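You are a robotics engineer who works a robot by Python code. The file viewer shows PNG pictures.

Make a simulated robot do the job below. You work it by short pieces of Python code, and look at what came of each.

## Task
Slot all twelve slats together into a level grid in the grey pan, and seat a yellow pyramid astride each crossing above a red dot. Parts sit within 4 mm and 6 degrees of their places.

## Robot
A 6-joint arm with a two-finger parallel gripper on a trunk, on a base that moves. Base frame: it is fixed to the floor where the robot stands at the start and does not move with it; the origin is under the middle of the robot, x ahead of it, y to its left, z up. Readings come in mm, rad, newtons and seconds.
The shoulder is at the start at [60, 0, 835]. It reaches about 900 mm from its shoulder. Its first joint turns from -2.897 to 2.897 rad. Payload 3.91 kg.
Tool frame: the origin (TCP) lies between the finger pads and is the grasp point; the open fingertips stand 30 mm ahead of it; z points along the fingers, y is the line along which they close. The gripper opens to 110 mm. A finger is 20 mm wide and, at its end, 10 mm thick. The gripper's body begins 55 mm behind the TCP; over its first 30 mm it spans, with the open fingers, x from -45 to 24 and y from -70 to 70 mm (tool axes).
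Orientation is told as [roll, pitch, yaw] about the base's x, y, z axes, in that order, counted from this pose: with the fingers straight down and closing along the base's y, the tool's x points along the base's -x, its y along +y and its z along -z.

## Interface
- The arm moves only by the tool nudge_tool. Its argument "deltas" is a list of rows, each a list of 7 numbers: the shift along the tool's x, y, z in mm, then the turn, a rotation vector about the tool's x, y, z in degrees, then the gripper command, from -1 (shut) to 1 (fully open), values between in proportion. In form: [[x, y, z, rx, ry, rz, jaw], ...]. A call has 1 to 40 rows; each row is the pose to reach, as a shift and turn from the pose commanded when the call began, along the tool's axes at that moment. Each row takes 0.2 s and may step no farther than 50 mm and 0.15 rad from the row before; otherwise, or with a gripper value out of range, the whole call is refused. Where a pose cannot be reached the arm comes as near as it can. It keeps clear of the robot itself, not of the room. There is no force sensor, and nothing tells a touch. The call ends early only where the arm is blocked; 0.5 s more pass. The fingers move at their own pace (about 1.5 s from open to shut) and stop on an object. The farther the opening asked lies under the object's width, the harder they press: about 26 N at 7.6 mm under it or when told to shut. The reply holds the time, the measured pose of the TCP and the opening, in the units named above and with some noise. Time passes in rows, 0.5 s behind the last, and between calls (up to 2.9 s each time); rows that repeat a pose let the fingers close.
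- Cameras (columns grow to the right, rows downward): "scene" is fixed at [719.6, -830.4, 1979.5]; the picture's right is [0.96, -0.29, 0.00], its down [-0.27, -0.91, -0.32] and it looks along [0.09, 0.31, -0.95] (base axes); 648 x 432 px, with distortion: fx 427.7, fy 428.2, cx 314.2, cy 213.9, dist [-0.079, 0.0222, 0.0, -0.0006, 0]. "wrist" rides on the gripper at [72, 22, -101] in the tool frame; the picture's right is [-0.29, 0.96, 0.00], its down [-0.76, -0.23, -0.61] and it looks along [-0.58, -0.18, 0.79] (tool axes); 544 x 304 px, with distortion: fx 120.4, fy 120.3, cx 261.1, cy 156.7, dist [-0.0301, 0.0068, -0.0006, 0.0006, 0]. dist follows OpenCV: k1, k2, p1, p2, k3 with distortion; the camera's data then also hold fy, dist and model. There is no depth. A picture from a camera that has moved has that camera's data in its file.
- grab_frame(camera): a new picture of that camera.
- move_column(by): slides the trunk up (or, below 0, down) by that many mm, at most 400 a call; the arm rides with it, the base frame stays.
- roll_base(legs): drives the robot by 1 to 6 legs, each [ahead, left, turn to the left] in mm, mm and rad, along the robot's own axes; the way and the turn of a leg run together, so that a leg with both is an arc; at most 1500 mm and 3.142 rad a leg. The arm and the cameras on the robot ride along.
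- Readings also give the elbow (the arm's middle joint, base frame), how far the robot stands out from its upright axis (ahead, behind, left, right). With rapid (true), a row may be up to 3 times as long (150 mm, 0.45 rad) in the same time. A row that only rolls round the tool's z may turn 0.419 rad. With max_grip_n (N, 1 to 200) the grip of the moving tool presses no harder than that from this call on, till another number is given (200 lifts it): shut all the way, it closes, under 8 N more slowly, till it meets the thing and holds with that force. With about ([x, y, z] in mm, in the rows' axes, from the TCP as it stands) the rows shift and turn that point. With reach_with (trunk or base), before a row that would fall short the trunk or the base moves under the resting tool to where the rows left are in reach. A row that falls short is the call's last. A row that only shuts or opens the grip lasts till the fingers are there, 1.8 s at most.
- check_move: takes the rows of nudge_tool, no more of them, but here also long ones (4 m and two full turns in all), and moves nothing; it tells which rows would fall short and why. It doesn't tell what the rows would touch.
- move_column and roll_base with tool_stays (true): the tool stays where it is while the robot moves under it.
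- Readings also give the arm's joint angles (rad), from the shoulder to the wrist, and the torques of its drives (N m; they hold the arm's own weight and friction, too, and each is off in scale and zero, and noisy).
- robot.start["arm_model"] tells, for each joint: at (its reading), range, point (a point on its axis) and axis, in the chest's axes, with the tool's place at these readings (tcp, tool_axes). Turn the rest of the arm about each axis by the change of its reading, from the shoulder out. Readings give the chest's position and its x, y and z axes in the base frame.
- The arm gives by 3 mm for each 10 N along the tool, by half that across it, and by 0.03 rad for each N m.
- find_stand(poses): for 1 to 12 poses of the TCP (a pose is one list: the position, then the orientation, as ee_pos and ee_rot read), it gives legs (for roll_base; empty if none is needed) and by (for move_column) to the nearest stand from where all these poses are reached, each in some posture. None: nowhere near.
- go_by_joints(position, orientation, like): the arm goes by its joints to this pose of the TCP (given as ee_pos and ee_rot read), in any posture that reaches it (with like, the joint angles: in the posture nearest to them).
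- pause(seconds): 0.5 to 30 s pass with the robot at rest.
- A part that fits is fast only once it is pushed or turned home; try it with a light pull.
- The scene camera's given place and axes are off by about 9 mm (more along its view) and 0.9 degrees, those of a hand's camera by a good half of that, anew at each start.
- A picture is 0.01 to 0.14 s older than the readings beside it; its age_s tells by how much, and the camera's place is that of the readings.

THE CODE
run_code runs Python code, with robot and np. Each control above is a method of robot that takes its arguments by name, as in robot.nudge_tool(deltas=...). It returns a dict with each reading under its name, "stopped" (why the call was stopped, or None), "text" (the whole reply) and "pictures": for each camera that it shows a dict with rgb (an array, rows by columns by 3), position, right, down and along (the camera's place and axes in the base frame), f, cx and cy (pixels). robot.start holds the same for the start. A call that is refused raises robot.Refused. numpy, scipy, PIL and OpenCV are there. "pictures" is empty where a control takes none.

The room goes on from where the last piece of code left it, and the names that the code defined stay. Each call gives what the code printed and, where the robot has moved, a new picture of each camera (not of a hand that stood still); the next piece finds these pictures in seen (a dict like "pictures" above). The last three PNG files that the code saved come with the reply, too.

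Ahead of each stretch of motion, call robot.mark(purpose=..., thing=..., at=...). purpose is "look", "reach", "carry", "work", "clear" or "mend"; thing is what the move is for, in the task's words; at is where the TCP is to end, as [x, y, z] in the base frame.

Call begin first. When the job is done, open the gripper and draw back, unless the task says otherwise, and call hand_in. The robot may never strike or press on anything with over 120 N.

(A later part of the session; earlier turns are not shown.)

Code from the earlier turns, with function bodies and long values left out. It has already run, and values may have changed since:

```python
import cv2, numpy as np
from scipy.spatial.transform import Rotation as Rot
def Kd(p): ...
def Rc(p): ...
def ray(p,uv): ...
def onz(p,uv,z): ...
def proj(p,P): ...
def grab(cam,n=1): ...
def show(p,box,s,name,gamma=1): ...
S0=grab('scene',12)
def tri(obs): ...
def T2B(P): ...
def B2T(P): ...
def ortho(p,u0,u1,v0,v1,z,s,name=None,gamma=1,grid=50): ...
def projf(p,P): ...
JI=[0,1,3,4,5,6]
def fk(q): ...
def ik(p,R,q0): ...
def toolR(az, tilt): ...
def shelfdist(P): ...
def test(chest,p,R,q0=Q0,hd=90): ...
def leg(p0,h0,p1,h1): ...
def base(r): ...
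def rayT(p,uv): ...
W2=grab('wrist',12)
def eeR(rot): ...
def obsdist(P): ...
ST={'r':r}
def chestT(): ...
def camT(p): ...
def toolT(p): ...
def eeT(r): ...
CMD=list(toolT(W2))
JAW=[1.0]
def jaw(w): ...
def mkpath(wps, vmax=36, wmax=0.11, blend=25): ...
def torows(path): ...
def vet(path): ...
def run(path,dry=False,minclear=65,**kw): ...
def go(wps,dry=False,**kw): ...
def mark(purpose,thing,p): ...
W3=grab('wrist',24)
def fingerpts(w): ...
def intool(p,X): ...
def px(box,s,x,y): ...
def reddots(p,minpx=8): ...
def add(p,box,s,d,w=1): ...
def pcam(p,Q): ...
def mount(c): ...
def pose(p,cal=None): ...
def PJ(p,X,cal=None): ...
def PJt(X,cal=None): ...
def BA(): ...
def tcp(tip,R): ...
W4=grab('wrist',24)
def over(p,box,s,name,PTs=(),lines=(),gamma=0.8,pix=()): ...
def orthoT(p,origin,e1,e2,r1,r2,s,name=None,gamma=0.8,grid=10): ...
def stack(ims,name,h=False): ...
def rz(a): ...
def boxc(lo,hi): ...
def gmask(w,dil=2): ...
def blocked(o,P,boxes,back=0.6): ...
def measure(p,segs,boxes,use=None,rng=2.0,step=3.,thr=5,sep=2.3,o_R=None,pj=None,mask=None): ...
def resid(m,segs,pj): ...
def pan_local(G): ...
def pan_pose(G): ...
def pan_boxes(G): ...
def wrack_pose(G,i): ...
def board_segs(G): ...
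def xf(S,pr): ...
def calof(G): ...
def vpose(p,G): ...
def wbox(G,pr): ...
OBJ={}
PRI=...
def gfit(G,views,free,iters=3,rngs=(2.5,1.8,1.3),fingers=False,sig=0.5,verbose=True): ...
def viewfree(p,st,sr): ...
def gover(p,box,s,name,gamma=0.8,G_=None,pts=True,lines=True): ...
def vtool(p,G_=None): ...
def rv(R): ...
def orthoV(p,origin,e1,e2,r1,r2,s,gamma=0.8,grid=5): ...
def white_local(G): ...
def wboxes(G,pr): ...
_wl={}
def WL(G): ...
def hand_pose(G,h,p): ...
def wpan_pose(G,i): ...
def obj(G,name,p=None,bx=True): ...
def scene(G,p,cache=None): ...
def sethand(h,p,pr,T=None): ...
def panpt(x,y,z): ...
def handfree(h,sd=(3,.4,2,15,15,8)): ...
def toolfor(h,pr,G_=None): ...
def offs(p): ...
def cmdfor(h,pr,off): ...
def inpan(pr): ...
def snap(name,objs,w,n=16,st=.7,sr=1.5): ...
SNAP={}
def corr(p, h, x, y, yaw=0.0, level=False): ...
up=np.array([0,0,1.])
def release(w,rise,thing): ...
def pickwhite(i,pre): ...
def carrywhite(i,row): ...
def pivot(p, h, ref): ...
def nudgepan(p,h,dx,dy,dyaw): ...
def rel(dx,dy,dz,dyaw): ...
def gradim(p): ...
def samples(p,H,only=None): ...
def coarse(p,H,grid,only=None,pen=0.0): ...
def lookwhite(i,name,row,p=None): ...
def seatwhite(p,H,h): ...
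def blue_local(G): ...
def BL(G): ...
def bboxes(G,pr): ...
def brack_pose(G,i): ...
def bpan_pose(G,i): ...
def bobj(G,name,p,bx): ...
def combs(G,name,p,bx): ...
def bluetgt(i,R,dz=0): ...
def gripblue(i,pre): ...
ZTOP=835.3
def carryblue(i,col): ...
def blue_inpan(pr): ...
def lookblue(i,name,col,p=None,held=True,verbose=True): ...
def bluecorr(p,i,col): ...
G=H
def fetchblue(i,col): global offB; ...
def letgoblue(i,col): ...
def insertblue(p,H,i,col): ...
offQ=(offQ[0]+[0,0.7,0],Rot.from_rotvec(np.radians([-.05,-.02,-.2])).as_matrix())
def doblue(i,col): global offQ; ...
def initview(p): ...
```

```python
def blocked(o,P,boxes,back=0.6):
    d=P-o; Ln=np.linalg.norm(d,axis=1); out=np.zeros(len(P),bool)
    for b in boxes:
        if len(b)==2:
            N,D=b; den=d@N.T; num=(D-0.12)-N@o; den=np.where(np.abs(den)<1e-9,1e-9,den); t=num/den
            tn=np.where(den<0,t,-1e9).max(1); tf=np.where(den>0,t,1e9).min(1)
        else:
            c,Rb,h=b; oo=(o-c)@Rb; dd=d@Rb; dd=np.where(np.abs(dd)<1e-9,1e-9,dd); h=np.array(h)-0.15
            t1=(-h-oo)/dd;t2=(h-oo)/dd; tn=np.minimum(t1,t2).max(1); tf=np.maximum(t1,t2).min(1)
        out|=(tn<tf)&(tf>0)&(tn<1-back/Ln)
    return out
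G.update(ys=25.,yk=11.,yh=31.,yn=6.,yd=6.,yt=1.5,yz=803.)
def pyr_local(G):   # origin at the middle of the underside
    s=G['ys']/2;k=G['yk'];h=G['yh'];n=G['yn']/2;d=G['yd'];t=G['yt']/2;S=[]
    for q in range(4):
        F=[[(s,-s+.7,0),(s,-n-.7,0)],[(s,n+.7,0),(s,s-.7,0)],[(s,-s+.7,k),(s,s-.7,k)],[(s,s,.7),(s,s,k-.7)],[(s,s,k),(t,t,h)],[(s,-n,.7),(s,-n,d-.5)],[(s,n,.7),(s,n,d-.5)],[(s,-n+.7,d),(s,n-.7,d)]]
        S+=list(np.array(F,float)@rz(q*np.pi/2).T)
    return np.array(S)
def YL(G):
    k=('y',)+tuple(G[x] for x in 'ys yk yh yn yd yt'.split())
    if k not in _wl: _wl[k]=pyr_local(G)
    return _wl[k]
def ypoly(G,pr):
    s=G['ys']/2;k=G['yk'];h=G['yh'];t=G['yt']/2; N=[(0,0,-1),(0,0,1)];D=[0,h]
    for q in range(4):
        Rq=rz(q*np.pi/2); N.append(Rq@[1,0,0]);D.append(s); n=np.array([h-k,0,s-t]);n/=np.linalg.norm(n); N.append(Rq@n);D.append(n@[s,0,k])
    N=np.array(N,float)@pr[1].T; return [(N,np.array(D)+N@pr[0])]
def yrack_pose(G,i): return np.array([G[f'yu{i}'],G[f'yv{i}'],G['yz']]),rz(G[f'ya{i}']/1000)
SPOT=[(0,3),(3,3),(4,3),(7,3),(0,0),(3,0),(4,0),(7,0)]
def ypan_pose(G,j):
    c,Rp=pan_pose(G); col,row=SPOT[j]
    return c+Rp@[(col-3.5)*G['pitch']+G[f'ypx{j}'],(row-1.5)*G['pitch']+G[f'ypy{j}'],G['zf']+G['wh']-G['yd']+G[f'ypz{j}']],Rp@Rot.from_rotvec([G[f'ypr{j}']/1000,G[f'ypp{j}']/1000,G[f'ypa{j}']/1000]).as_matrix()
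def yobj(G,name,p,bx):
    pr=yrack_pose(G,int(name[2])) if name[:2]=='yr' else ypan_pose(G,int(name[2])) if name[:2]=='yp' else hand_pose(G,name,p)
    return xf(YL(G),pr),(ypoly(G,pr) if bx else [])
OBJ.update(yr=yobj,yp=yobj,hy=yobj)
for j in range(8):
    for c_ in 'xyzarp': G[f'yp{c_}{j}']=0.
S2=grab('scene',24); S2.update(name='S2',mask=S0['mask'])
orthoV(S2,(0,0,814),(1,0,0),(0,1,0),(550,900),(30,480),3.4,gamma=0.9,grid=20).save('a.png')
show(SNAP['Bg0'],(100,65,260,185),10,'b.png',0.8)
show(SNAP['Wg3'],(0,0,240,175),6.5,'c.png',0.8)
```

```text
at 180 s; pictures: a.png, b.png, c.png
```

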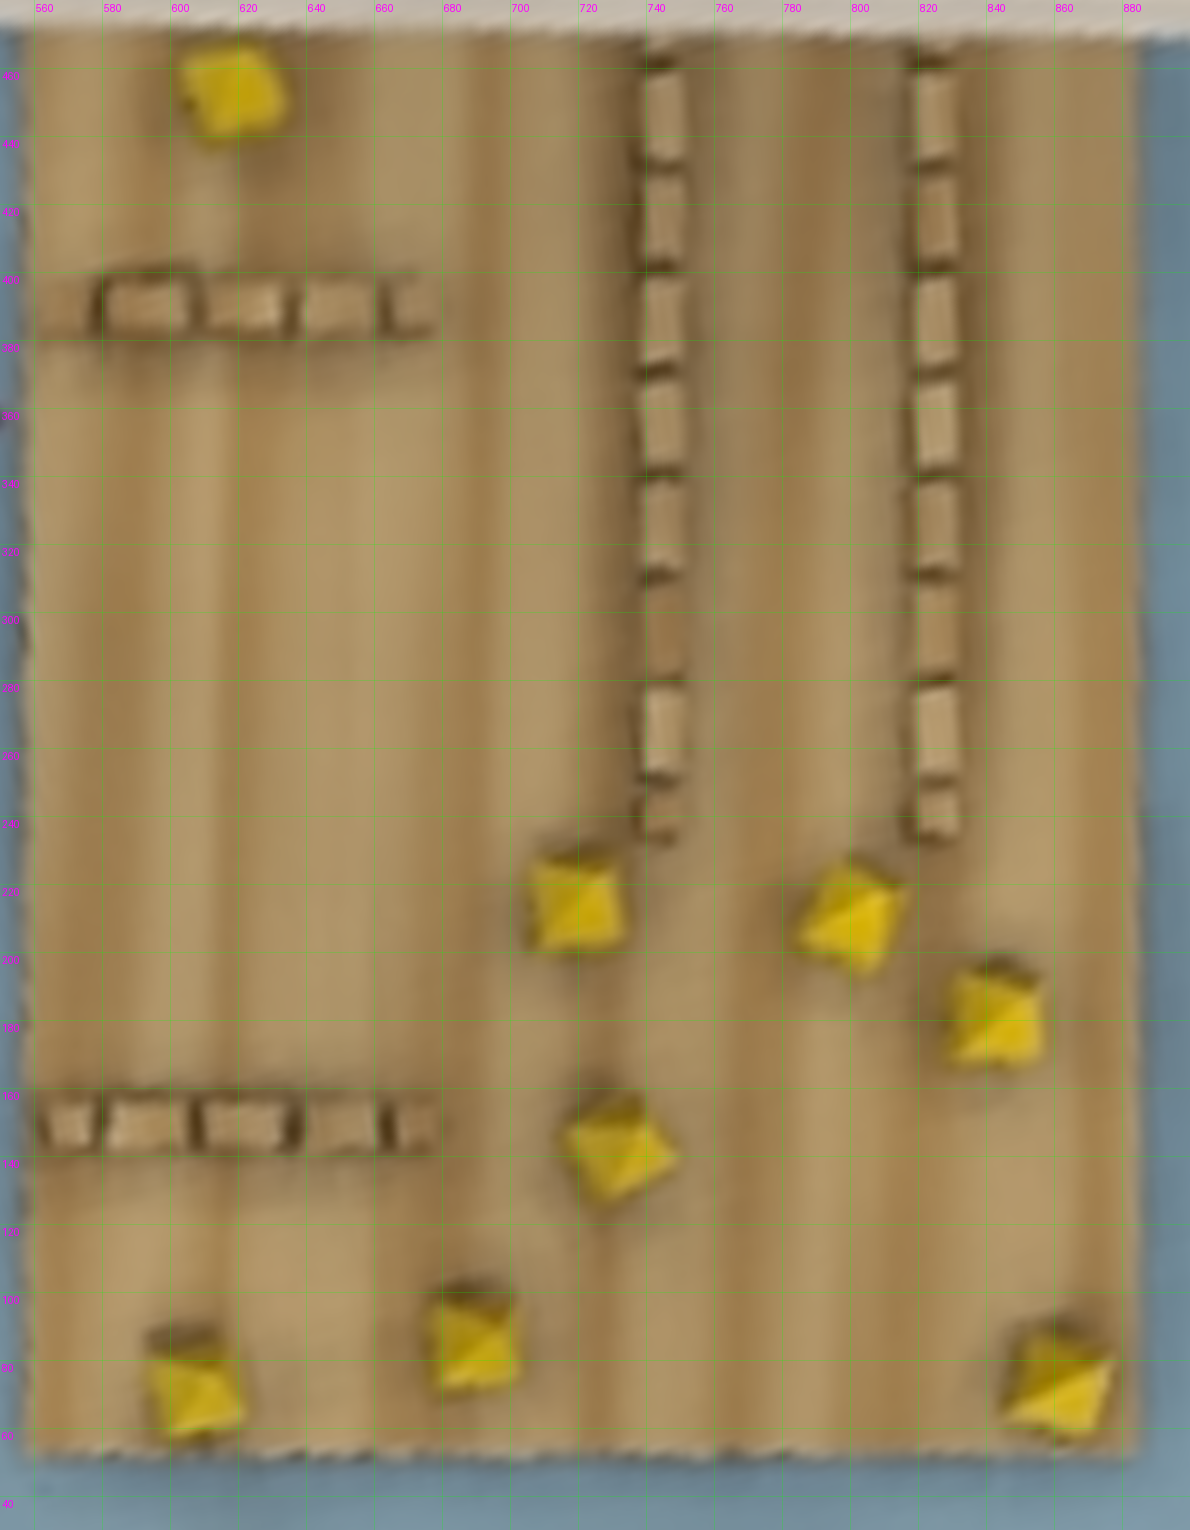

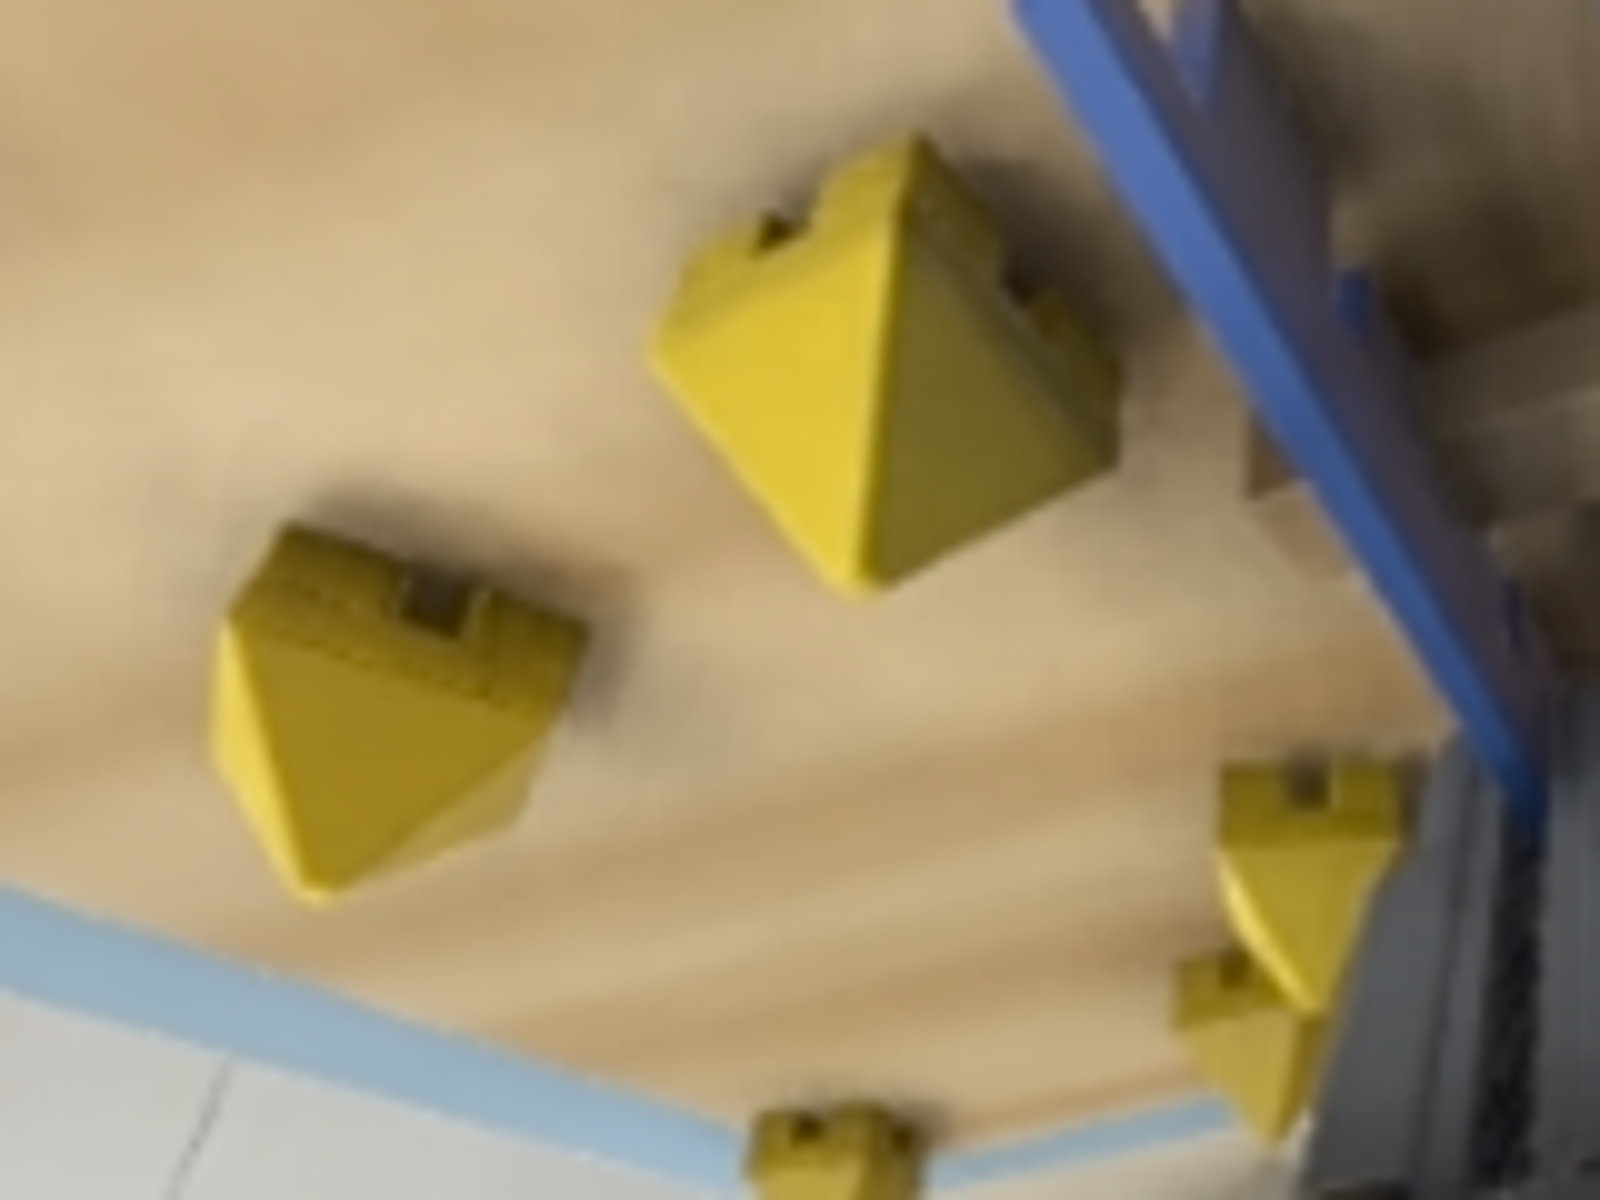

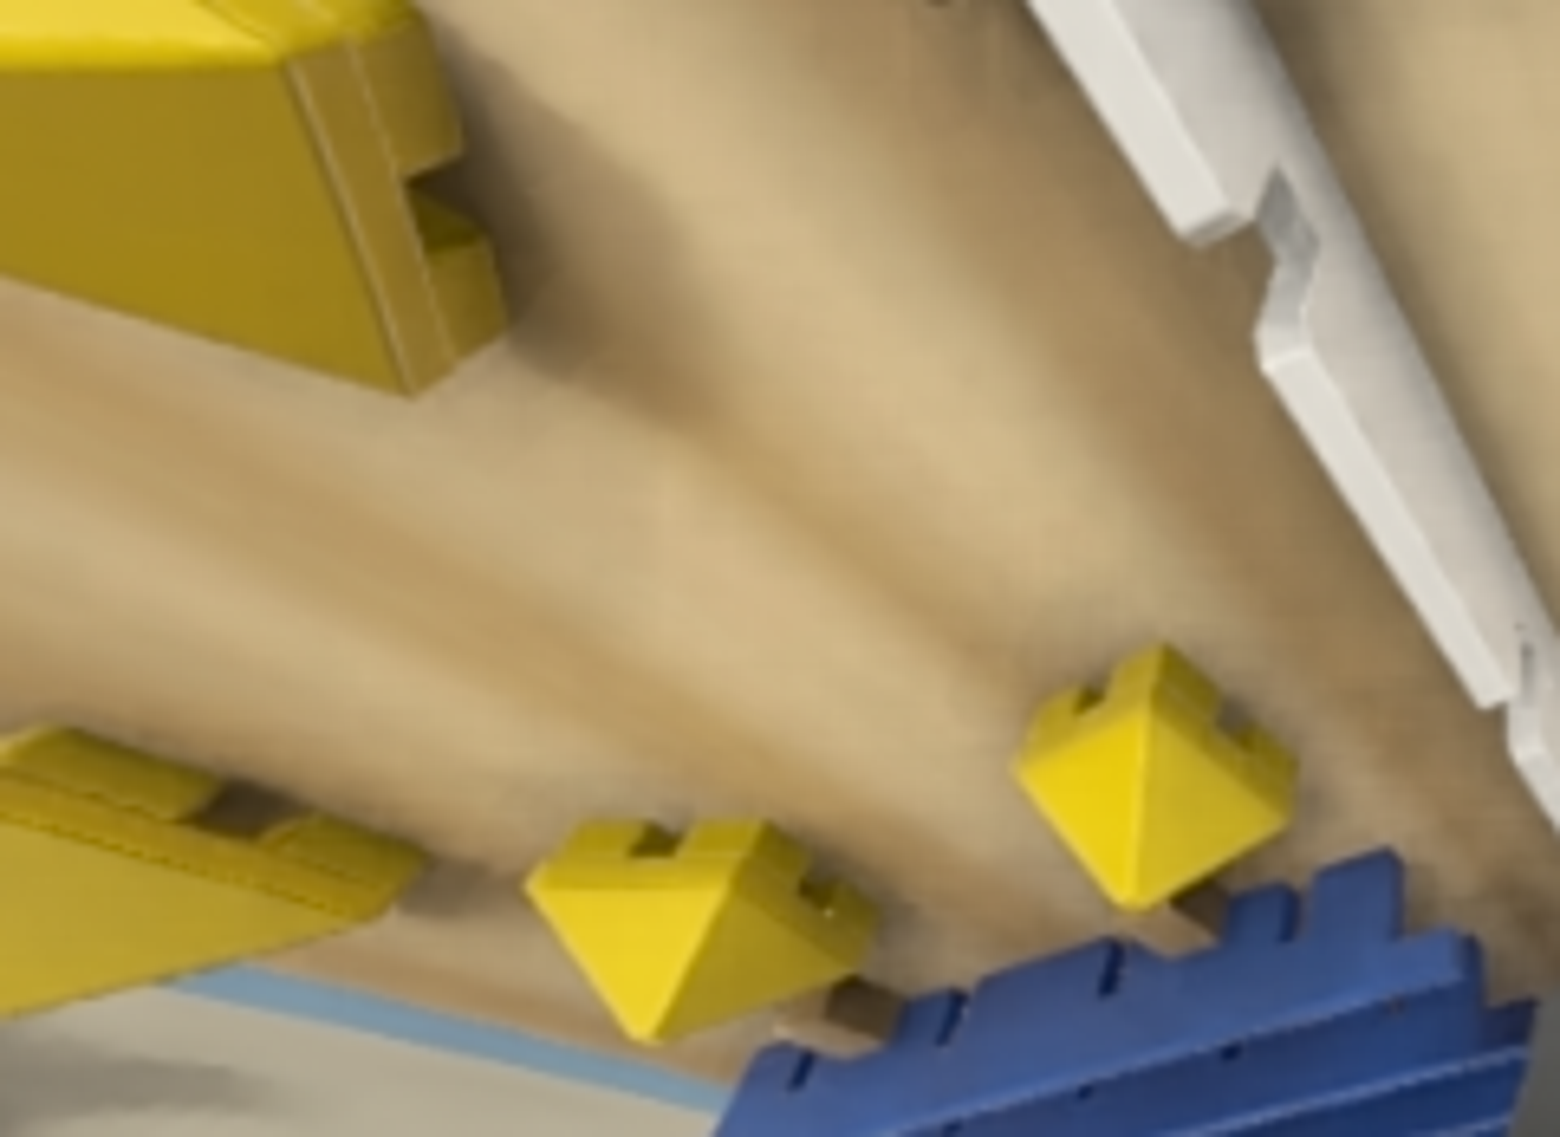

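```python
Y0=[(607,70,12),(689,85,6),(862,74,-18),(732,143,33),(843,181,-3),(801,210,-32),(719,214,3),(618,453,18)]
for i,(u,v,a) in enumerate(Y0): G.update({f'yu{i}':float(u),f'yv{i}':float(v),f'ya{i}':np.radians(a)*1000})
def occl(G,name,p,bx):
    o=obj(G,name[2:],p,bx); return np.zeros((0,2,3)),o[1]
OBJ['oc']=occl
YR=[f'yr{i}' for i in range(8)]
YV=[]
for q,oc in ((W2,[]),(W3,['wr0','wr1','wr2','wr3']),(W4,['wr0','wr1','wr2','wr3']),(SNAP['Wg2'],['wr2','wr3']),(SNAP['Wg3'],['wr3']),(SNAP['B0'],['br0']),(SNAP['Bg0'],['br0']),(SNAP['Bg1'],['br1']),(SNAP['Bg3'],['br3']),(SNAP['Bh0'],[]),(S2,[])):
    q2=dict(q); q2['objs']=(YR if q is not SNAP['Bh0'] else ['yr7'])+['oc'+o for o in oc]; YV.append(q2)
for i in range(8):
    best=[]
    H=coarse(YV[-1],G,{f'yu{i}':np.arange(-3,3.1,1),f'yv{i}':np.arange(-3,3.1,1),f'ya{i}':np.arange(-150,151,50)},only=[f'yr{i}'])
    print(i,[round(H[f'y{c}{i}']-G[f'y{c}{i}']) for c in 'uva'],end=' ')
for i in range(8):
    for c_,s_ in zip('uva',(3,3,150)): PRI[f'y{c_}{i}']=(G[f'y{c_}{i}'],s_)
PRI['yz']=(803,.5)
H=gfit(G,YV,'ys yk yh yn yd yz'.split()+[f'y{c}{i}' for c in 'uva' for i in range(8)],rngs=(3,2.5,2,1.5),iters=4)
gover(YV[6],(100,65,260,185),8,'a.png',G_=H); gover(YV[4],(0,0,240,175),6,'b.png',G_=H)
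gover(YV[0],(200,55,340,155),9,'c.png',G_=H,pts=False)
```

```text
0 [2, 2, 100] 1 [2, 1, 0] 2 [1, 0, 50] 3 [1, 1, 0] 4 [1, 1, 100] 5 [2, 1, 50] 6 [1, 2, 50] 7 [1, 3, -50] W2 12 mad 0.62; W3 128 mad 0.39; W4 203 mad 0.39; Wg2 205 mad 0.34; Wg3 241 mad 0.87; B0 179 mad 0.52; Bg0 191 mad 0.31; Bg1 172 mad 0.30; Bg3 170 mad 0.41; Bh0 15 mad 0.23; S2 19 mad 0.57; 
ys=23.59±0.05, yk=13.79±0.07, yh=32.81±0.12, yn=5.52±0.12, yd=7.75±0.12, yz=802.90±0.07, yu0=608.49±1.79, yu1=688.51±0.09, yu2=862.31±0.15, yu3=732.89±0.05, yu4=844.77±0.17, yu5=802.03±0.12, yu6=720.50±0.04, yu7=618.64±0.52, yv0=71.65±0.78, yv1=86.36±0.15, yv2=74.55±0.18, yv3=144.58±0.03, yv4=182.84±0.15, yv5=212.80±0.07, yv6=216.48±0.05, yv7=455.35±0.56, ya0=251.33±130.19, ya1=87.26±10.45, ya2=-277.98±14.36, ya3=502.71±2.67, ya4=-9.36±15.24, ya5=-373.71±7.05, ya6=81.36±4.37, ya7=365.98±57.30
at 180 s; pictures: a.png, b.png, c.png
```

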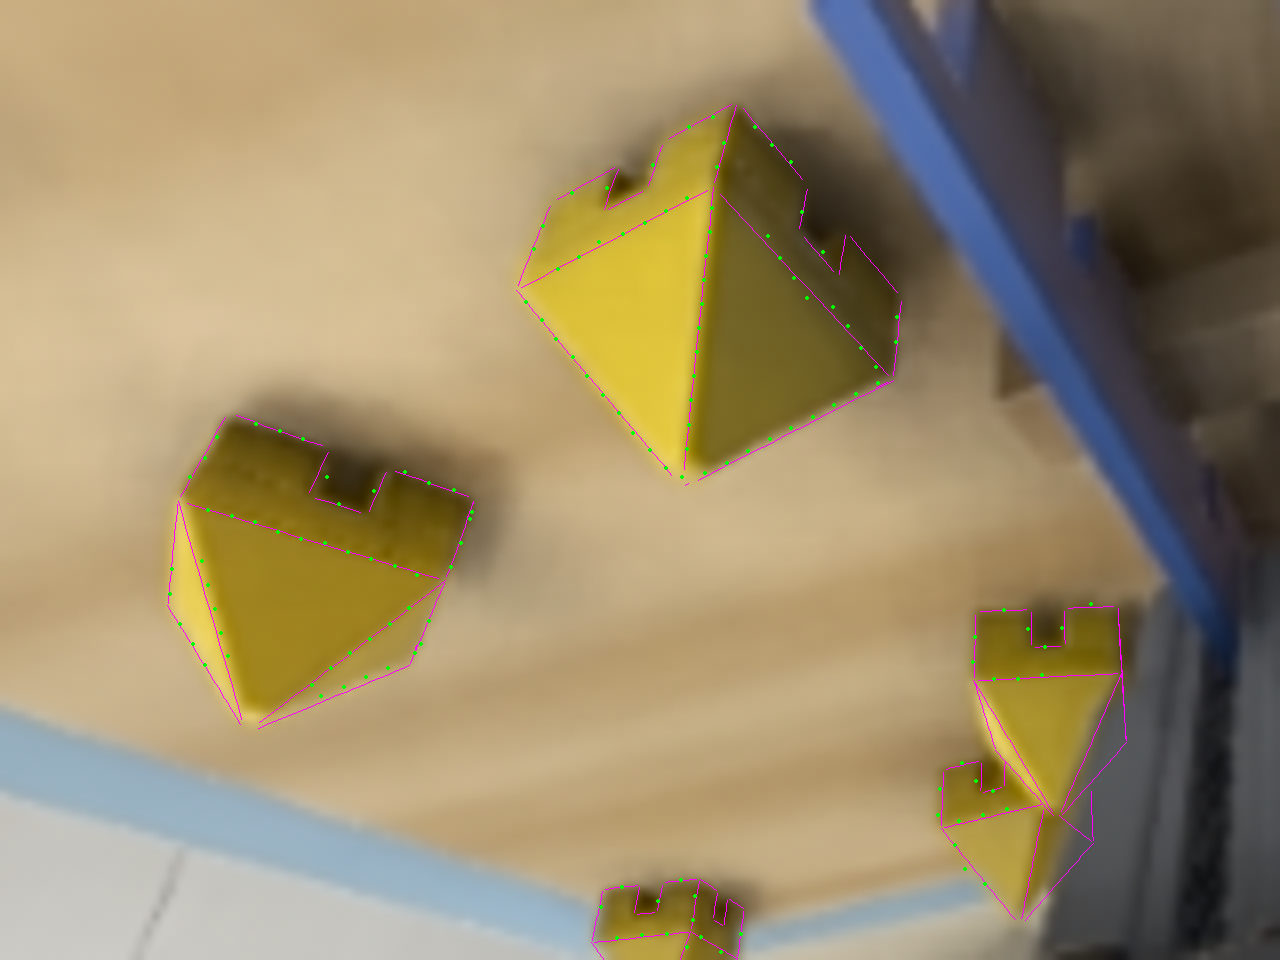

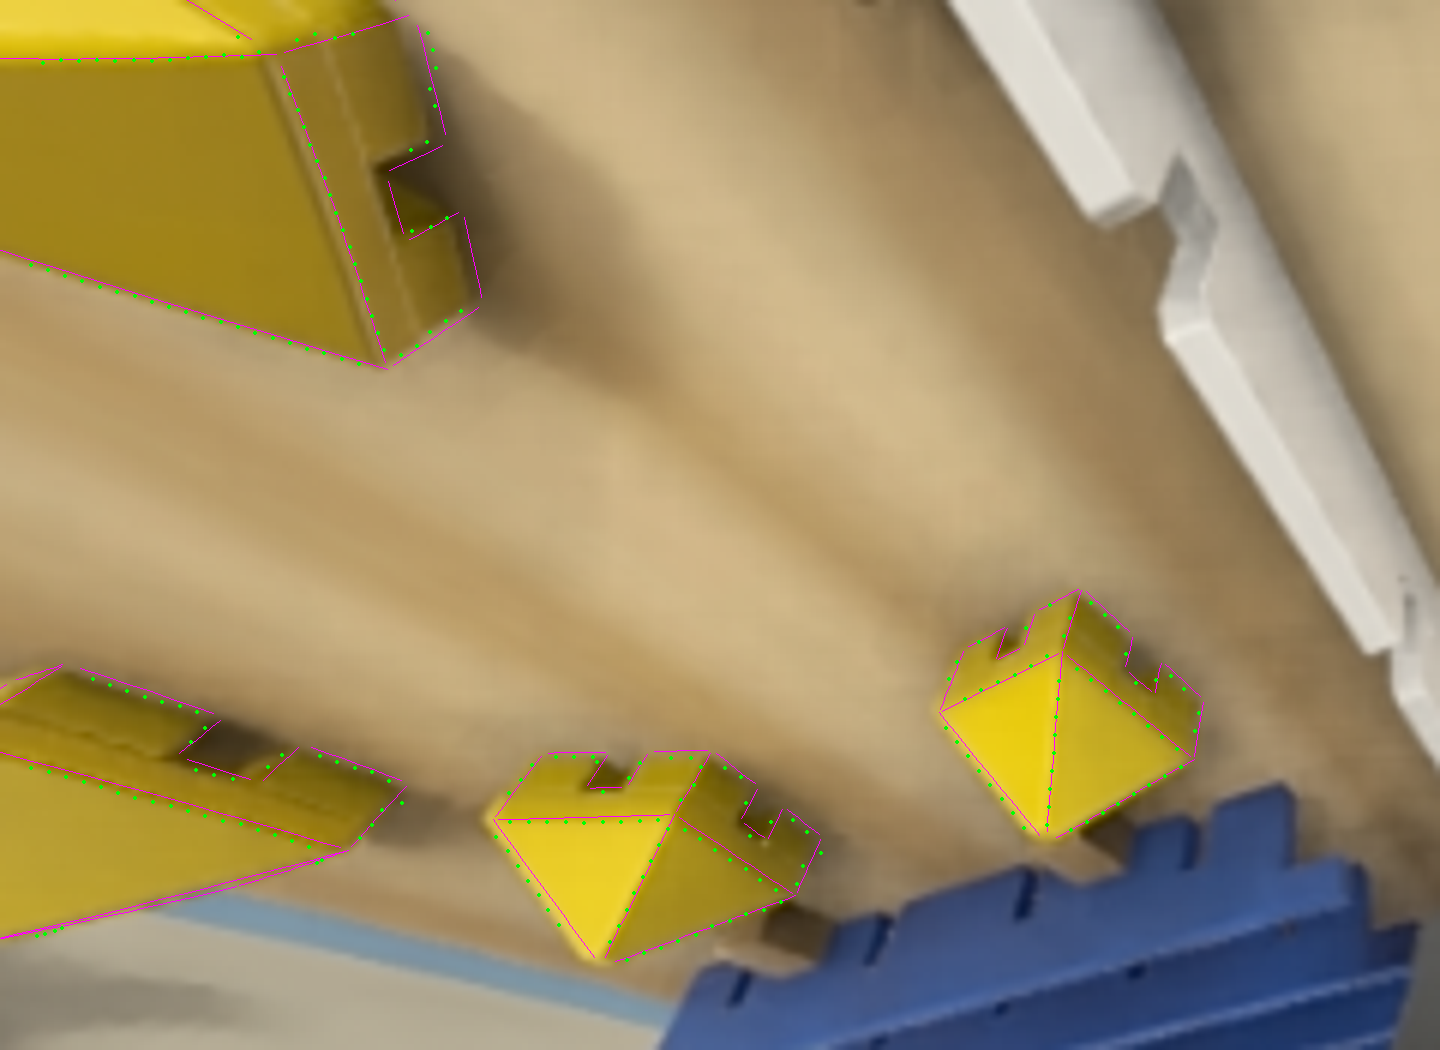

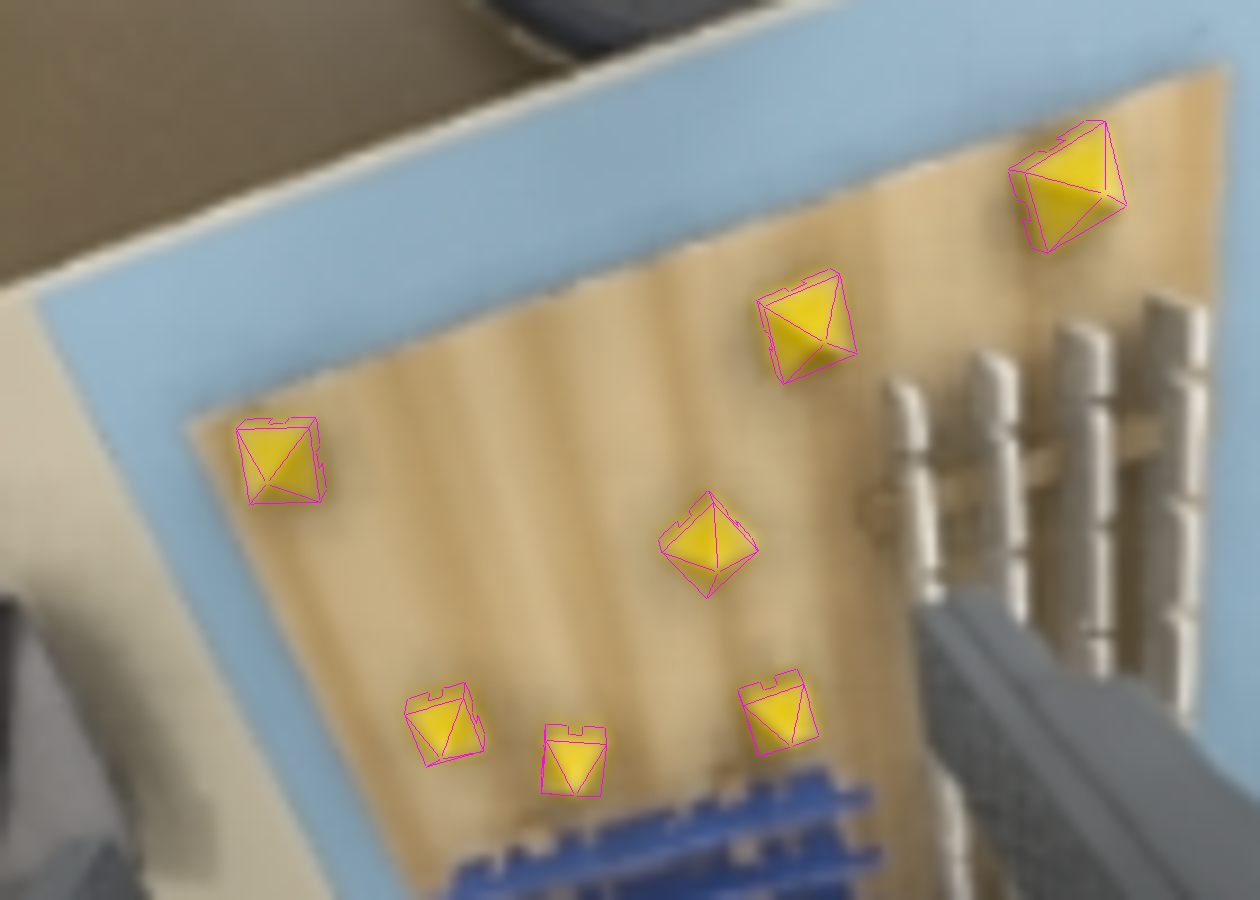

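```python
G.update(H)
fr='ys yk yh yn yd yt'.split()+[f'y{c}{i}' for c in 'uva' for i in range(8)]
YW=[]
for q in YV[1:9]:
    q2=dict(q); n=q['name']; q2['name']=n+'y'
    for i in range(6): G[f'{n}y_{i}']=G[f'{n}_{i}']; PRI[f'{n}y_{i}']=(G[f'{n}_{i}'],.8 if i<3 else 1.5); fr.append(f'{n}y_{i}')
    YW.append(q2)
G=gfit(G,YW+[YV[0],YV[9],YV[10]],fr,rngs=(2,1.5,1.2),verbose=False)
print({k:round(G[k],2) for k in 'ys yk yh yn yd yt'.split()})
for i in range(8): print(i,round(G[f'yu{i}'],1),round(G[f'yv{i}'],1),round(np.degrees(G[f'ya{i}']/1000),1))
ch=chestT()
for i in range(8):
    a=np.degrees(G[f'ya{i}']/1000)
    for az in (a,a-90,a-180):
        o=[]
        for z in (812.5,880):
            R=toolR(az,25); q,e,d,P=test(ch,tcp((G[f'yu{i}'],G[f'yv{i}'],z),R),R,[0.3,.4,0,1.8,0,.8,np.radians(-az-90)]); o.append(q[JI]); 
        print(i,round(az),o[0],o[1],round(e,1))
for j,(col,row) in enumerate(SPOT):
    for az in (-4.2,-94.2):
        R=toolR(az,25); pp=panpt((col-3.5)*40.1,(row-1.5)*40.1,880); q,e,d,P=test(ch,tcp(pp,R),R,[-.3,.8,0,1,0,1,np.radians(-az-90)]); print(j,az,q[JI],round(e,1),round(d))
c,Rq=yrack_pose(G,3)
stack([orthoV(q,c-Rq[:,0]*12,Rq[:,1],[0,0,1],(-15,15),(-3,18),25,gamma=.7,grid=2) for q in (YW[1],YW[3])],'a.png',h=True)
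```

```text
{'ys': np.float64(23.58), 'yk': np.float64(13.72), 'yh': np.float64(25.28), 'yn': np.float64(5.66), 'yd': np.float64(7.78), 'yt': np.float64(9.87)}
0 608.4 71.5 16.8
1 688.7 86.2 1.3
2 862.6 74.0 -15.2
3 732.7 144.1 28.7
4 844.2 182.4 -0.7
5 801.8 212.2 -22.2
6 720.3 216.0 4.6
7 618.6 455.2 19.8
0 17 [ 0.52  0.39  1.97  0.33  1.13 -2.58] [ 0.52  0.24  1.89  0.3   1.34 -2.5 ] 0.0
0 -73 [ 0.54  0.06  2.38  0.71  0.5  -1.43] [ 0.54 -0.16  2.27  0.46  0.78 -1.12] 0.0
0 -163 [-0.12  0.17  2.26 -0.66  0.74  1.91] [-0.12 -0.02  2.17 -0.52  0.99  1.69] 0.0
1 1 [ 0.74  0.47  1.84  0.34  1.16 -2.52] [ 0.74  0.34  1.77  0.32  1.36 -2.45] 0.0
1 -89 [ 0.72  0.17  2.27  0.69  0.47 -1.32] [ 0.72 -0.03  2.17  0.45  0.72 -1.04] 0.0
1 -179 [ 0.18  0.27  2.14 -0.65  0.75  1.86] [ 0.18  0.1   2.05 -0.53  0.97  1.67] 0.0
2 -15 [ 1.06  0.7   1.45  0.31  1.33 -2.5 ] [ 1.06  0.6   1.38  0.3   1.49 -2.45] 0.0
2 -105 [ 1.07  0.41  1.94  0.61  0.57 -1.29] [ 1.07  0.27  1.86  0.46  0.76 -1.1 ] 0.0
2 -195 [ 0.67  0.46  1.86 -0.61  0.74  1.61] [ 0.67  0.33  1.78 -0.51  0.92  1.46] 0.0
3 29 [ 0.64  0.68  1.49  0.18  1.38 -2.78] [ 0.64  0.58  1.42  0.18  1.55 -2.75] 0.0
3 -61 [ 0.78  0.42  1.93  0.62  0.77 -1.73] [ 0.78  0.27  1.85  0.52  0.95 -1.58] 0.0
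3 -151 [ 0.36  0.33  2.06 -0.62  0.5   1.23] [ 0.36  0.17  1.97 -0.44  0.71  1.01] 0.0
4 -1 [ 0.83  0.85  1.17  0.29  1.45 -2.48] [ 0.83  0.76  1.1   0.29  1.6  -2.43] 0.0
4 -91 [ 0.85  0.55  1.72  0.55  0.65 -1.24] [ 0.85  0.42  1.65  0.44  0.82 -1.1 ] 0.0
4 -181 [ 0.51  0.58  1.66 -0.57  0.77  1.46] [ 0.51  0.46  1.59 -0.48  0.93  1.34] 0.0
5 -22 [ 0.78  0.76  1.35  0.43  1.24 -2.14] [ 0.78  0.66  1.28  0.41  1.39 -2.07] 0.0
5 -112 [ 0.63  0.49  1.81  0.25  0.43 -0.45] [ 0.63  0.36  1.73  0.18  0.63 -0.37] 0.0
5 -202 [ 0.37  0.68  1.5  -0.51  1.04  1.87] [ 0.37  0.57  1.43 -0.47  1.19  1.77] 0.0
6 5 [ 0.6   0.74  1.38  0.35  1.32 -2.39] [ 0.6   0.64  1.32  0.34  1.48 -2.33] 0.0
6 -85 [ 0.56  0.45  1.88  0.53  0.52 -1.07] [ 0.56  0.31  1.81  0.4   0.71 -0.9 ] 0.0
6 -175 [ 0.2   0.54  1.73 -0.58  0.83  1.68] [ 0.2   0.42  1.66 -0.5   1.    1.55] 0.0
7 20 [ 0.25  1.43  0.03  0.38  1.91 -2.08] [ 0.25  1.33  0.03  0.4   1.97 -2.04] 8.7
7 -70 [ 0.2   0.88  1.11  0.31  0.79 -0.73] [ 0.2   0.8   1.04  0.28  0.94 -0.67] 0.0
7 -160 [-0.03  1.01  0.86 -0.45  1.16  1.41] [-0.03  0.95  0.78 -0.43  1.3   1.34] 0.0
0 -4.2 [-0.36  1.34  0.03  0.39  1.49 -1.1 ] 23.1 126
0 -94.2 [-0.56  1.31  0.08 -0.25  1.4   0.63] 0.0 120
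1 -4.2 [-0.2   1.25  0.19  0.42  1.58 -1.27] 0.0 119
1 -94.2 [-0.4   0.98  0.71 -0.22  1.07  0.54] 0.0 101
2 -4.2 [-0.14  1.19  0.32  0.43  1.54 -1.35] 0.0 119
2 -94.2 [-0.34  0.93  0.81 -0.2   1.01  0.48] 0.0 94
3 -4.2 [ 0.04  1.11  0.46  0.44  1.55 -1.55] 0.0 117
3 -94.2 [-0.14  0.82  1.01 -0.12  0.89  0.27] 0.0 83
4 -4.2 [-0.44  0.96  0.76  0.4   1.23 -1.15] 0.0 99
4 -94.2 [-0.68  0.89  0.89 -0.34  1.06  0.87] 0.0 109
5 -4.2 [-0.25  0.81  1.03  0.45  1.19 -1.39] 0.0 86
5 -94.2 [-0.5   0.69  1.24 -0.31  0.87  0.73] 0.0 104
6 -4.2 [-0.19  0.78  1.09  0.45  1.2  -1.46] 0.0 84
6 -94.2 [-0.43  0.63  1.32 -0.29  0.82  0.67] 0.0 104
7 -4.2 [ 0.04  0.73  1.17  0.46  1.26 -1.68] 0.0 82
7 -94.2 [-0.2   0.53  1.5  -0.18  0.7   0.38] 0.0 105
at 180 s; pictures: a.png
```

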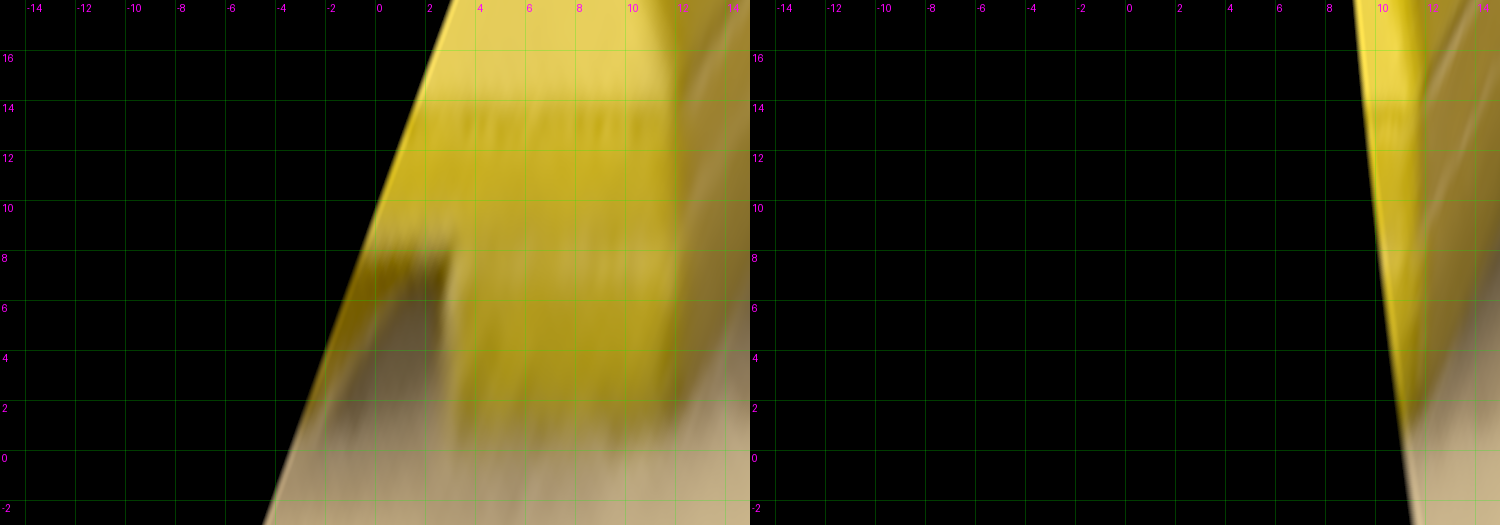

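```python
G.update(yt=1.5,yh=32.3,ys=23.7,yk=13.8,yd=7.9,yn=5.7)
left=list(range(8)); seated=[]
offY=np.array([-1.5,-0.5,1.2])
def yaz(i): return (np.degrees(G[f'ya{i}']/1000)+45)%90-45-90
def ytgt(i,R,dz=0): return tcp((G[f'yu{i}'],G[f'yv{i}'],G['yz']+9.7+dz),R)
def meanpose(p):
    # start the view at the mean of the two noisy readings (camera place, ee_pos)
    n=p['name']; d=0.5*(p['ee'][0]-toolT(p)[0]+EEB)
    for k in range(3): G[f'{n}_{k}']=d[k]; PRI[f'{n}_{k}']=(d[k],.5)
EEB=-np.mean([q['ee'][0]-toolT(q)[0] for q in SNAP.values()],0); print('ee bias',EEB,np.std([q['ee'][0]-toolT(q)[0] for q in SNAP.values()],0))
def reachpyr(i,rise,via=()):
    R=toolR(yaz(i),25); t=ytgt(i,R)-offY
    mark('reach','yellow pyramid',t)
    w0=(JAW[0]+1)*55
    top=t.copy(); top[2]=max(t[2]+52,CMD[0][2]+rise-8)
    r=run(mkpath([(CMD[0]+up*rise,CMD[1],w0,18,14),*via,(top,R,36,None,14),(t+up*32,R,36,14)],wmax=0.125))
    p=snap(f'Ya{i}',[f'yr{i}'],36); meanpose(p)
    G.update(coarse(p,G,{f'yu{i}':np.arange(-3,3.1,1),f'yv{i}':np.arange(-3,3.1,1),f'ya{i}':np.arange(-120,121,40)}))
    ks=[f'yu{i}',f'yv{i}',f'ya{i}']
    for k,s_ in zip(ks,(2,2,100)): PRI[k]=(G[k],s_)
    G.update(gfit(G,[p],p['free']+ks,rngs=(2,1.5,1.2)))
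    print('az',yaz(i),'off',offs(p)[0],rv(offs(p)[1]))
    gover(p,(200,80,300,170),7,'a.png',gamma=.7)
    return p
mark('clear','blue slat',CMD[0]+up*40)
p=reachpyr(7,42)
```

```text
ee bias [ 0.1   0.75 -0.24] [0.73 0.71 0.83]
rows 17 clear 92 ikerr 0.0 min elbow 0.62 qend [ 0.21  0.84  1.08  0.3   0.86 -0.7 ]
t 183.8 stopped None w 36.2 ee [623.77 441.42 871.8 ] dev [-0.68 -2.33  1.21] [-0.31 -0.05  0.06] chest z 936.1
Ya7 20 mad 0.22; 
Ya7_0=0.34±0.49, Ya7_1=-0.50±0.49, Ya7_2=0.16±0.48, Ya7_3=-0.07±1.48, Ya7_4=0.01±1.49, Ya7_5=-0.03±1.49, yu7=618.25±0.61, yv7=454.41±0.76, ya7=354.15±29.24
az -69.70894325399811 off [-0.86 -1.12  0.71] [-0.13 -0.01 -0.06]
at 184 s; pictures: scene, wrist, a.png
```

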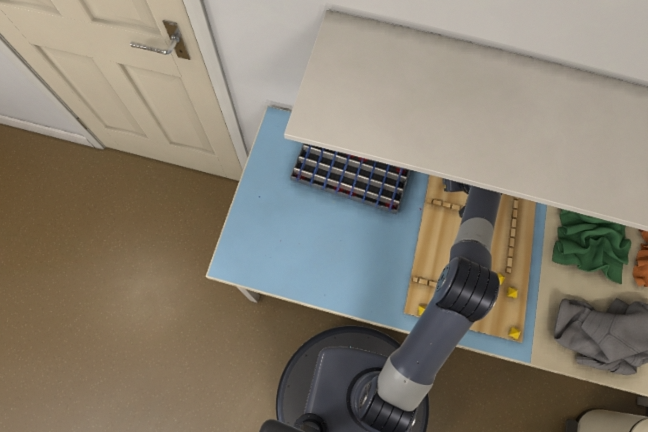

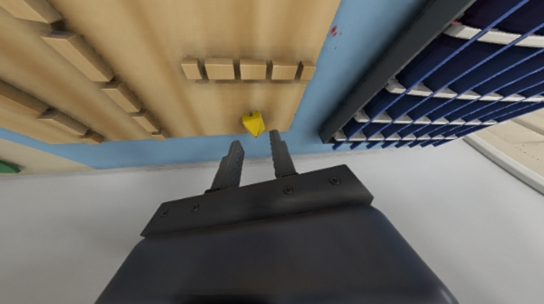

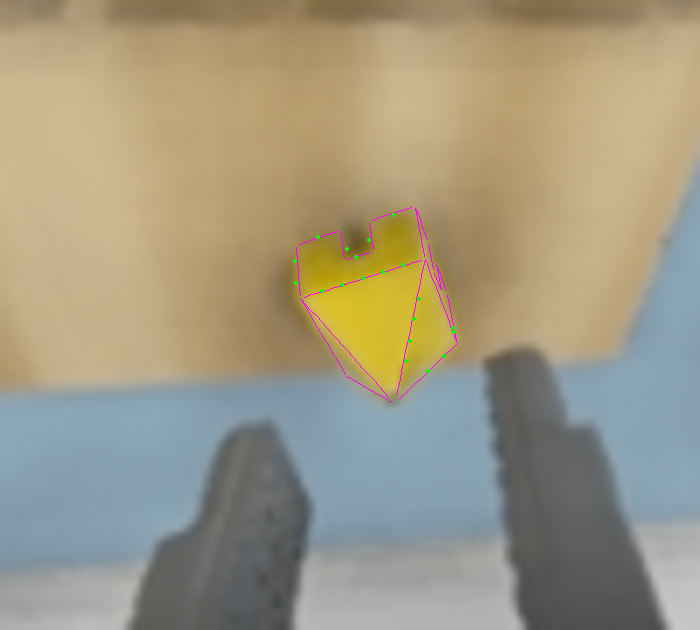

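```python
_measure=measure
def measure(p,*a,**k):
    k.setdefault('step',p.get('step',3.)); k.setdefault('sep',p.get('sep',2.3)); return _measure(p,*a,**k)
def grippyr(i,p):
    R=toolR(yaz(i),25); off=offs(p); t=ytgt(i,R)-off[0]-up*0.3
    path=mkpath([(t+up*14,R,36,14,8),(t,R,36,10)]); path.append((t,R,jaw(15)))
    r=run(path); h=f'hy{i}'
    q=snap(f'Yg{i}',[f'yr{i}'],r['width'],n=32); q['step']=1.5; q['sep']=2.0; q['mask']=gmask(r['width']+1.5,1); meanpose(q)
    ks=[f'yu{i}',f'yv{i}',f'ya{i}']
    for k,s_ in zip(ks,(1.5,1.5,40)): PRI[k]=(G[k],s_)
    G.update(gfit(G,[q],q['free']+ks,rngs=(2,1.5,1.2)))
    c,Rq=yrack_pose(G,i); Rt=vtool(q)[1]
    k=max(range(4),key=lambda k:(Rq@rz(k*np.pi/2))[:,0]@Rt[:,0])
    print('hand',sethand(h,q,(c,Rq@rz(k*np.pi/2))),'off',offs(q)[0])
    gover(q,(220,110,290,180),12,'a.png',gamma=.7)
    return q
q=grippyr(7,p)
```

```text
rows 5 clear 110 ikerr 0.0 min elbow 1.10 qend [ 0.2   0.88  1.12  0.32  0.79 -0.74]
t 185.4 stopped None w 23.6 ee [623.32 443.26 840.2 ] dev [-0.19 -0.38  1.41] [ 0.05  0.13 -0.03] chest z 936.1
Yg7 37 mad 0.17; 
Yg7_0=-0.31±0.48, Yg7_1=0.13±0.48, Yg7_2=0.17±0.43, Yg7_3=-0.33±1.46, Yg7_4=0.03±1.49, Yg7_5=0.16±1.49, yu7=619.37±0.56, yv7=455.71±0.76, ya7=350.12±23.53
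hand [-0.07  0.36 -9.24 -0.01 -1.5  -3.55] off [-0.05 -0.07  0.53]
at 185 s; pictures: scene, wrist, a.png
```

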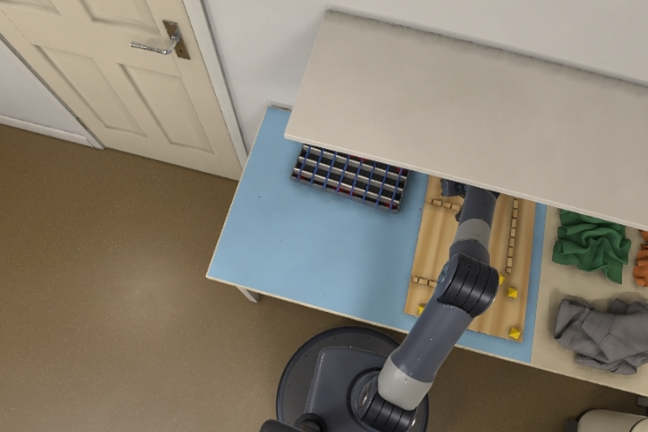

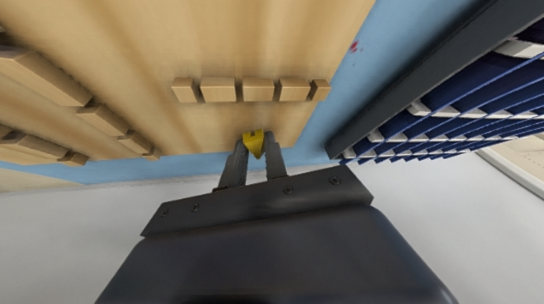

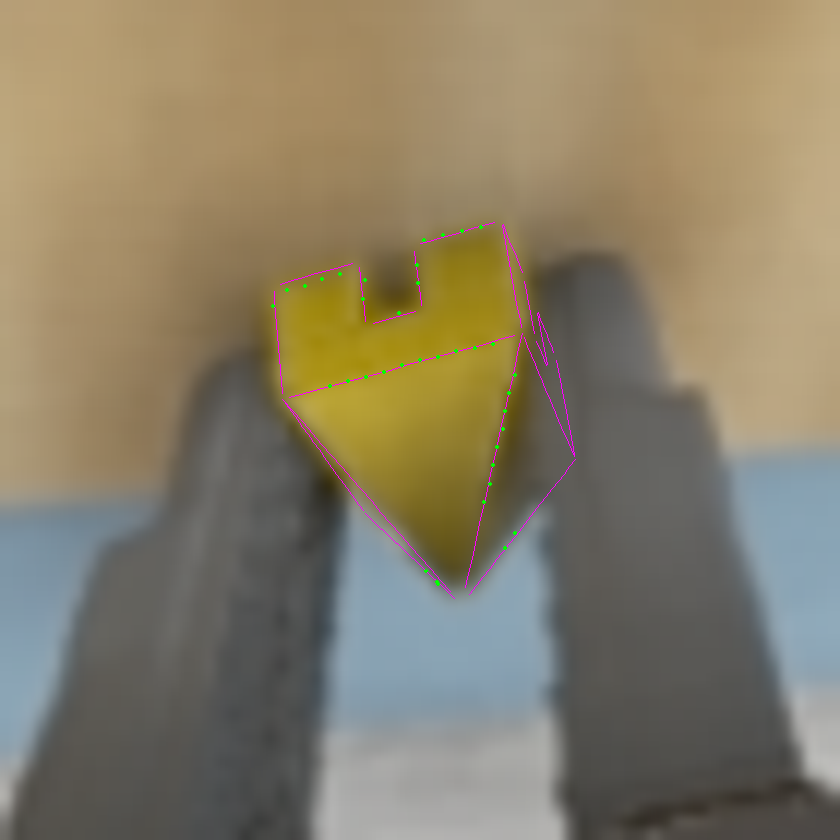

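```python
GRID=['pan','wp0','wp1','wp2','wp3']+[f'bp{k}' for k in range(8)]
def cross(j,H=None):
    H=H or G; col,row=SPOT[j]; x=(col-3.5)*H['pitch'];y=(row-1.5)*H['pitch']
    return np.array([x+H[f'bpx{col}']-H[f'bpa{col}']/1000*y,y+H[f'wpy{row}']+H[f'wpa{row}']/1000*x])
def carrypyr(i,j,side,off,zc):
    c,Rp=pan_pose(G); h=f'hy{i}'; xy=cross(j)
    Rw=Rp@rz(-np.pi/2 if side=='v' else 0)
    d=[G[f'{h}_{k}'] for k in (3,4,5)]
    for k in (3,4,5): G[f'{h}_{k}']*=0.3
    p1,R1=cmdfor(h,(panpt(xy[0],xy[1],ZTOP+2.5),Rw),(np.array(off),np.eye(3)))
    mark('carry','yellow pyramid',p1-up*10)
    a=CMD[0].copy(); a[2]+=zc-803; b=p1+up*(zc-ZTOP-2.5)
    return run(mkpath([(a,CMD[1],None,18,14),(b,R1,None,None,min(14,zc-ZTOP-6)),(p1,R1,None,10)],wmax=0.125))
def lookpyr(i,j,name,side,held=True,hp=None,p=None):
    h=f'hy{i}'; col,row=SPOT[j]
    if p is None:
        p=snap(name,GRID+[f'yp{k}' for k in seated]+([h] if held else []),ST['r']['width'],n=32); p['mask']=gmask(ST['r']['width']+1.5,1)
    p['cen']=np.array([-1.7,-.6,.9]) if side=='v' else np.array([0,.5,1.1]); initview(p)
    fr=[f'wpy{k}' for k in range(4)]+[f'wpa{row}',f'wpx{row}']+[f'bpx{k}' for k in range(8) if abs(k-col)<=2]+[f'bpy{col}',f'bpa{col}']
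    for k in fr: PRI[k]=(G[k] if k[2]!='a' else 0.7*G[k],.35 if k[2]!='a' else 2.5)
    p['step']=3
    H=gfit(G,[p],p['free']+fr,rngs=(1.8,1.5,1.2),verbose=False)
    tgt=cross(j,H); c,Rp=pan_pose(H); q=dict(p); q['step']=1.5;q['sep']=2.0
    if held:
        q['objs']=[h]; H=gfit(H,[q],handfree(h,hp or (1,.3,.15,6,6,8)),rngs=(1.8,1.5,1.2))
        pr=hand_pose(H,h,p); e=Rp.T@(pr[0]-c); a=1000*Rot.from_matrix(Rp.T@pr[1]@rz(np.pi/2 if side=='v' else 0)).as_rotvec()
        print('crossing',tgt,'err',e[:2]-tgt,'z above',round(e[2]-ZTOP,2),'ang',a)
        p['err']=np.r_[e[:2]-tgt,e[2]-ZTOP,a[2]]
    print('n',len(p['_m']['t']),'off',vtool(p,H)[0]-CMD[0],rv(vtool(p,H)[1]@CMD[1].T),ST['r']['joint torques'])
    stack([gover(p,(205,85,305,175),8,'a.png',G_=H,gamma=.7,pts=False),gover(p,(205,85,305,175),8,'a.png',G_=H,gamma=.7,pts=False,lines=False)],'a.png',h=True)
    return p,H
r=carrypyr(7,0,'v',(-3.6,-3.5,2.3),852)
p,H=lookpyr(7,0,'Yh7','v')
```

```text
rows 18 clear 93 ikerr 0.0 min elbow 0.19 qend [-0.55  1.29  0.21 -0.26  1.29  0.65]
t 189.5 stopped None w 23.4 ee [191.61 481.97 873.2 ] dev [-1.61 -2.55  1.28] [ 0.   -0.16 -0.17] chest z 937.7
Yh7 39 mad 0.18; 
hy7_0=-0.12±0.31, hy7_1=0.45±0.17, hy7_2=-9.22±0.15, hy7_3=-0.53±5.38, hy7_4=-1.00±5.83, hy7_5=-1.22±7.52
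crossing [-140.17   60.87] err [ 1.41 -0.82] z above 1.05 ang [-3.44 -1.45 -0.59]
n 974 off [-2.55 -4.09  0.88] [-0.17 -0.1  -0.03] [0.53, -26.14, 0.0, -7.49, -0.14, -0.37, -0.11]
at 189 s; pictures: scene, wrist, a.png
```

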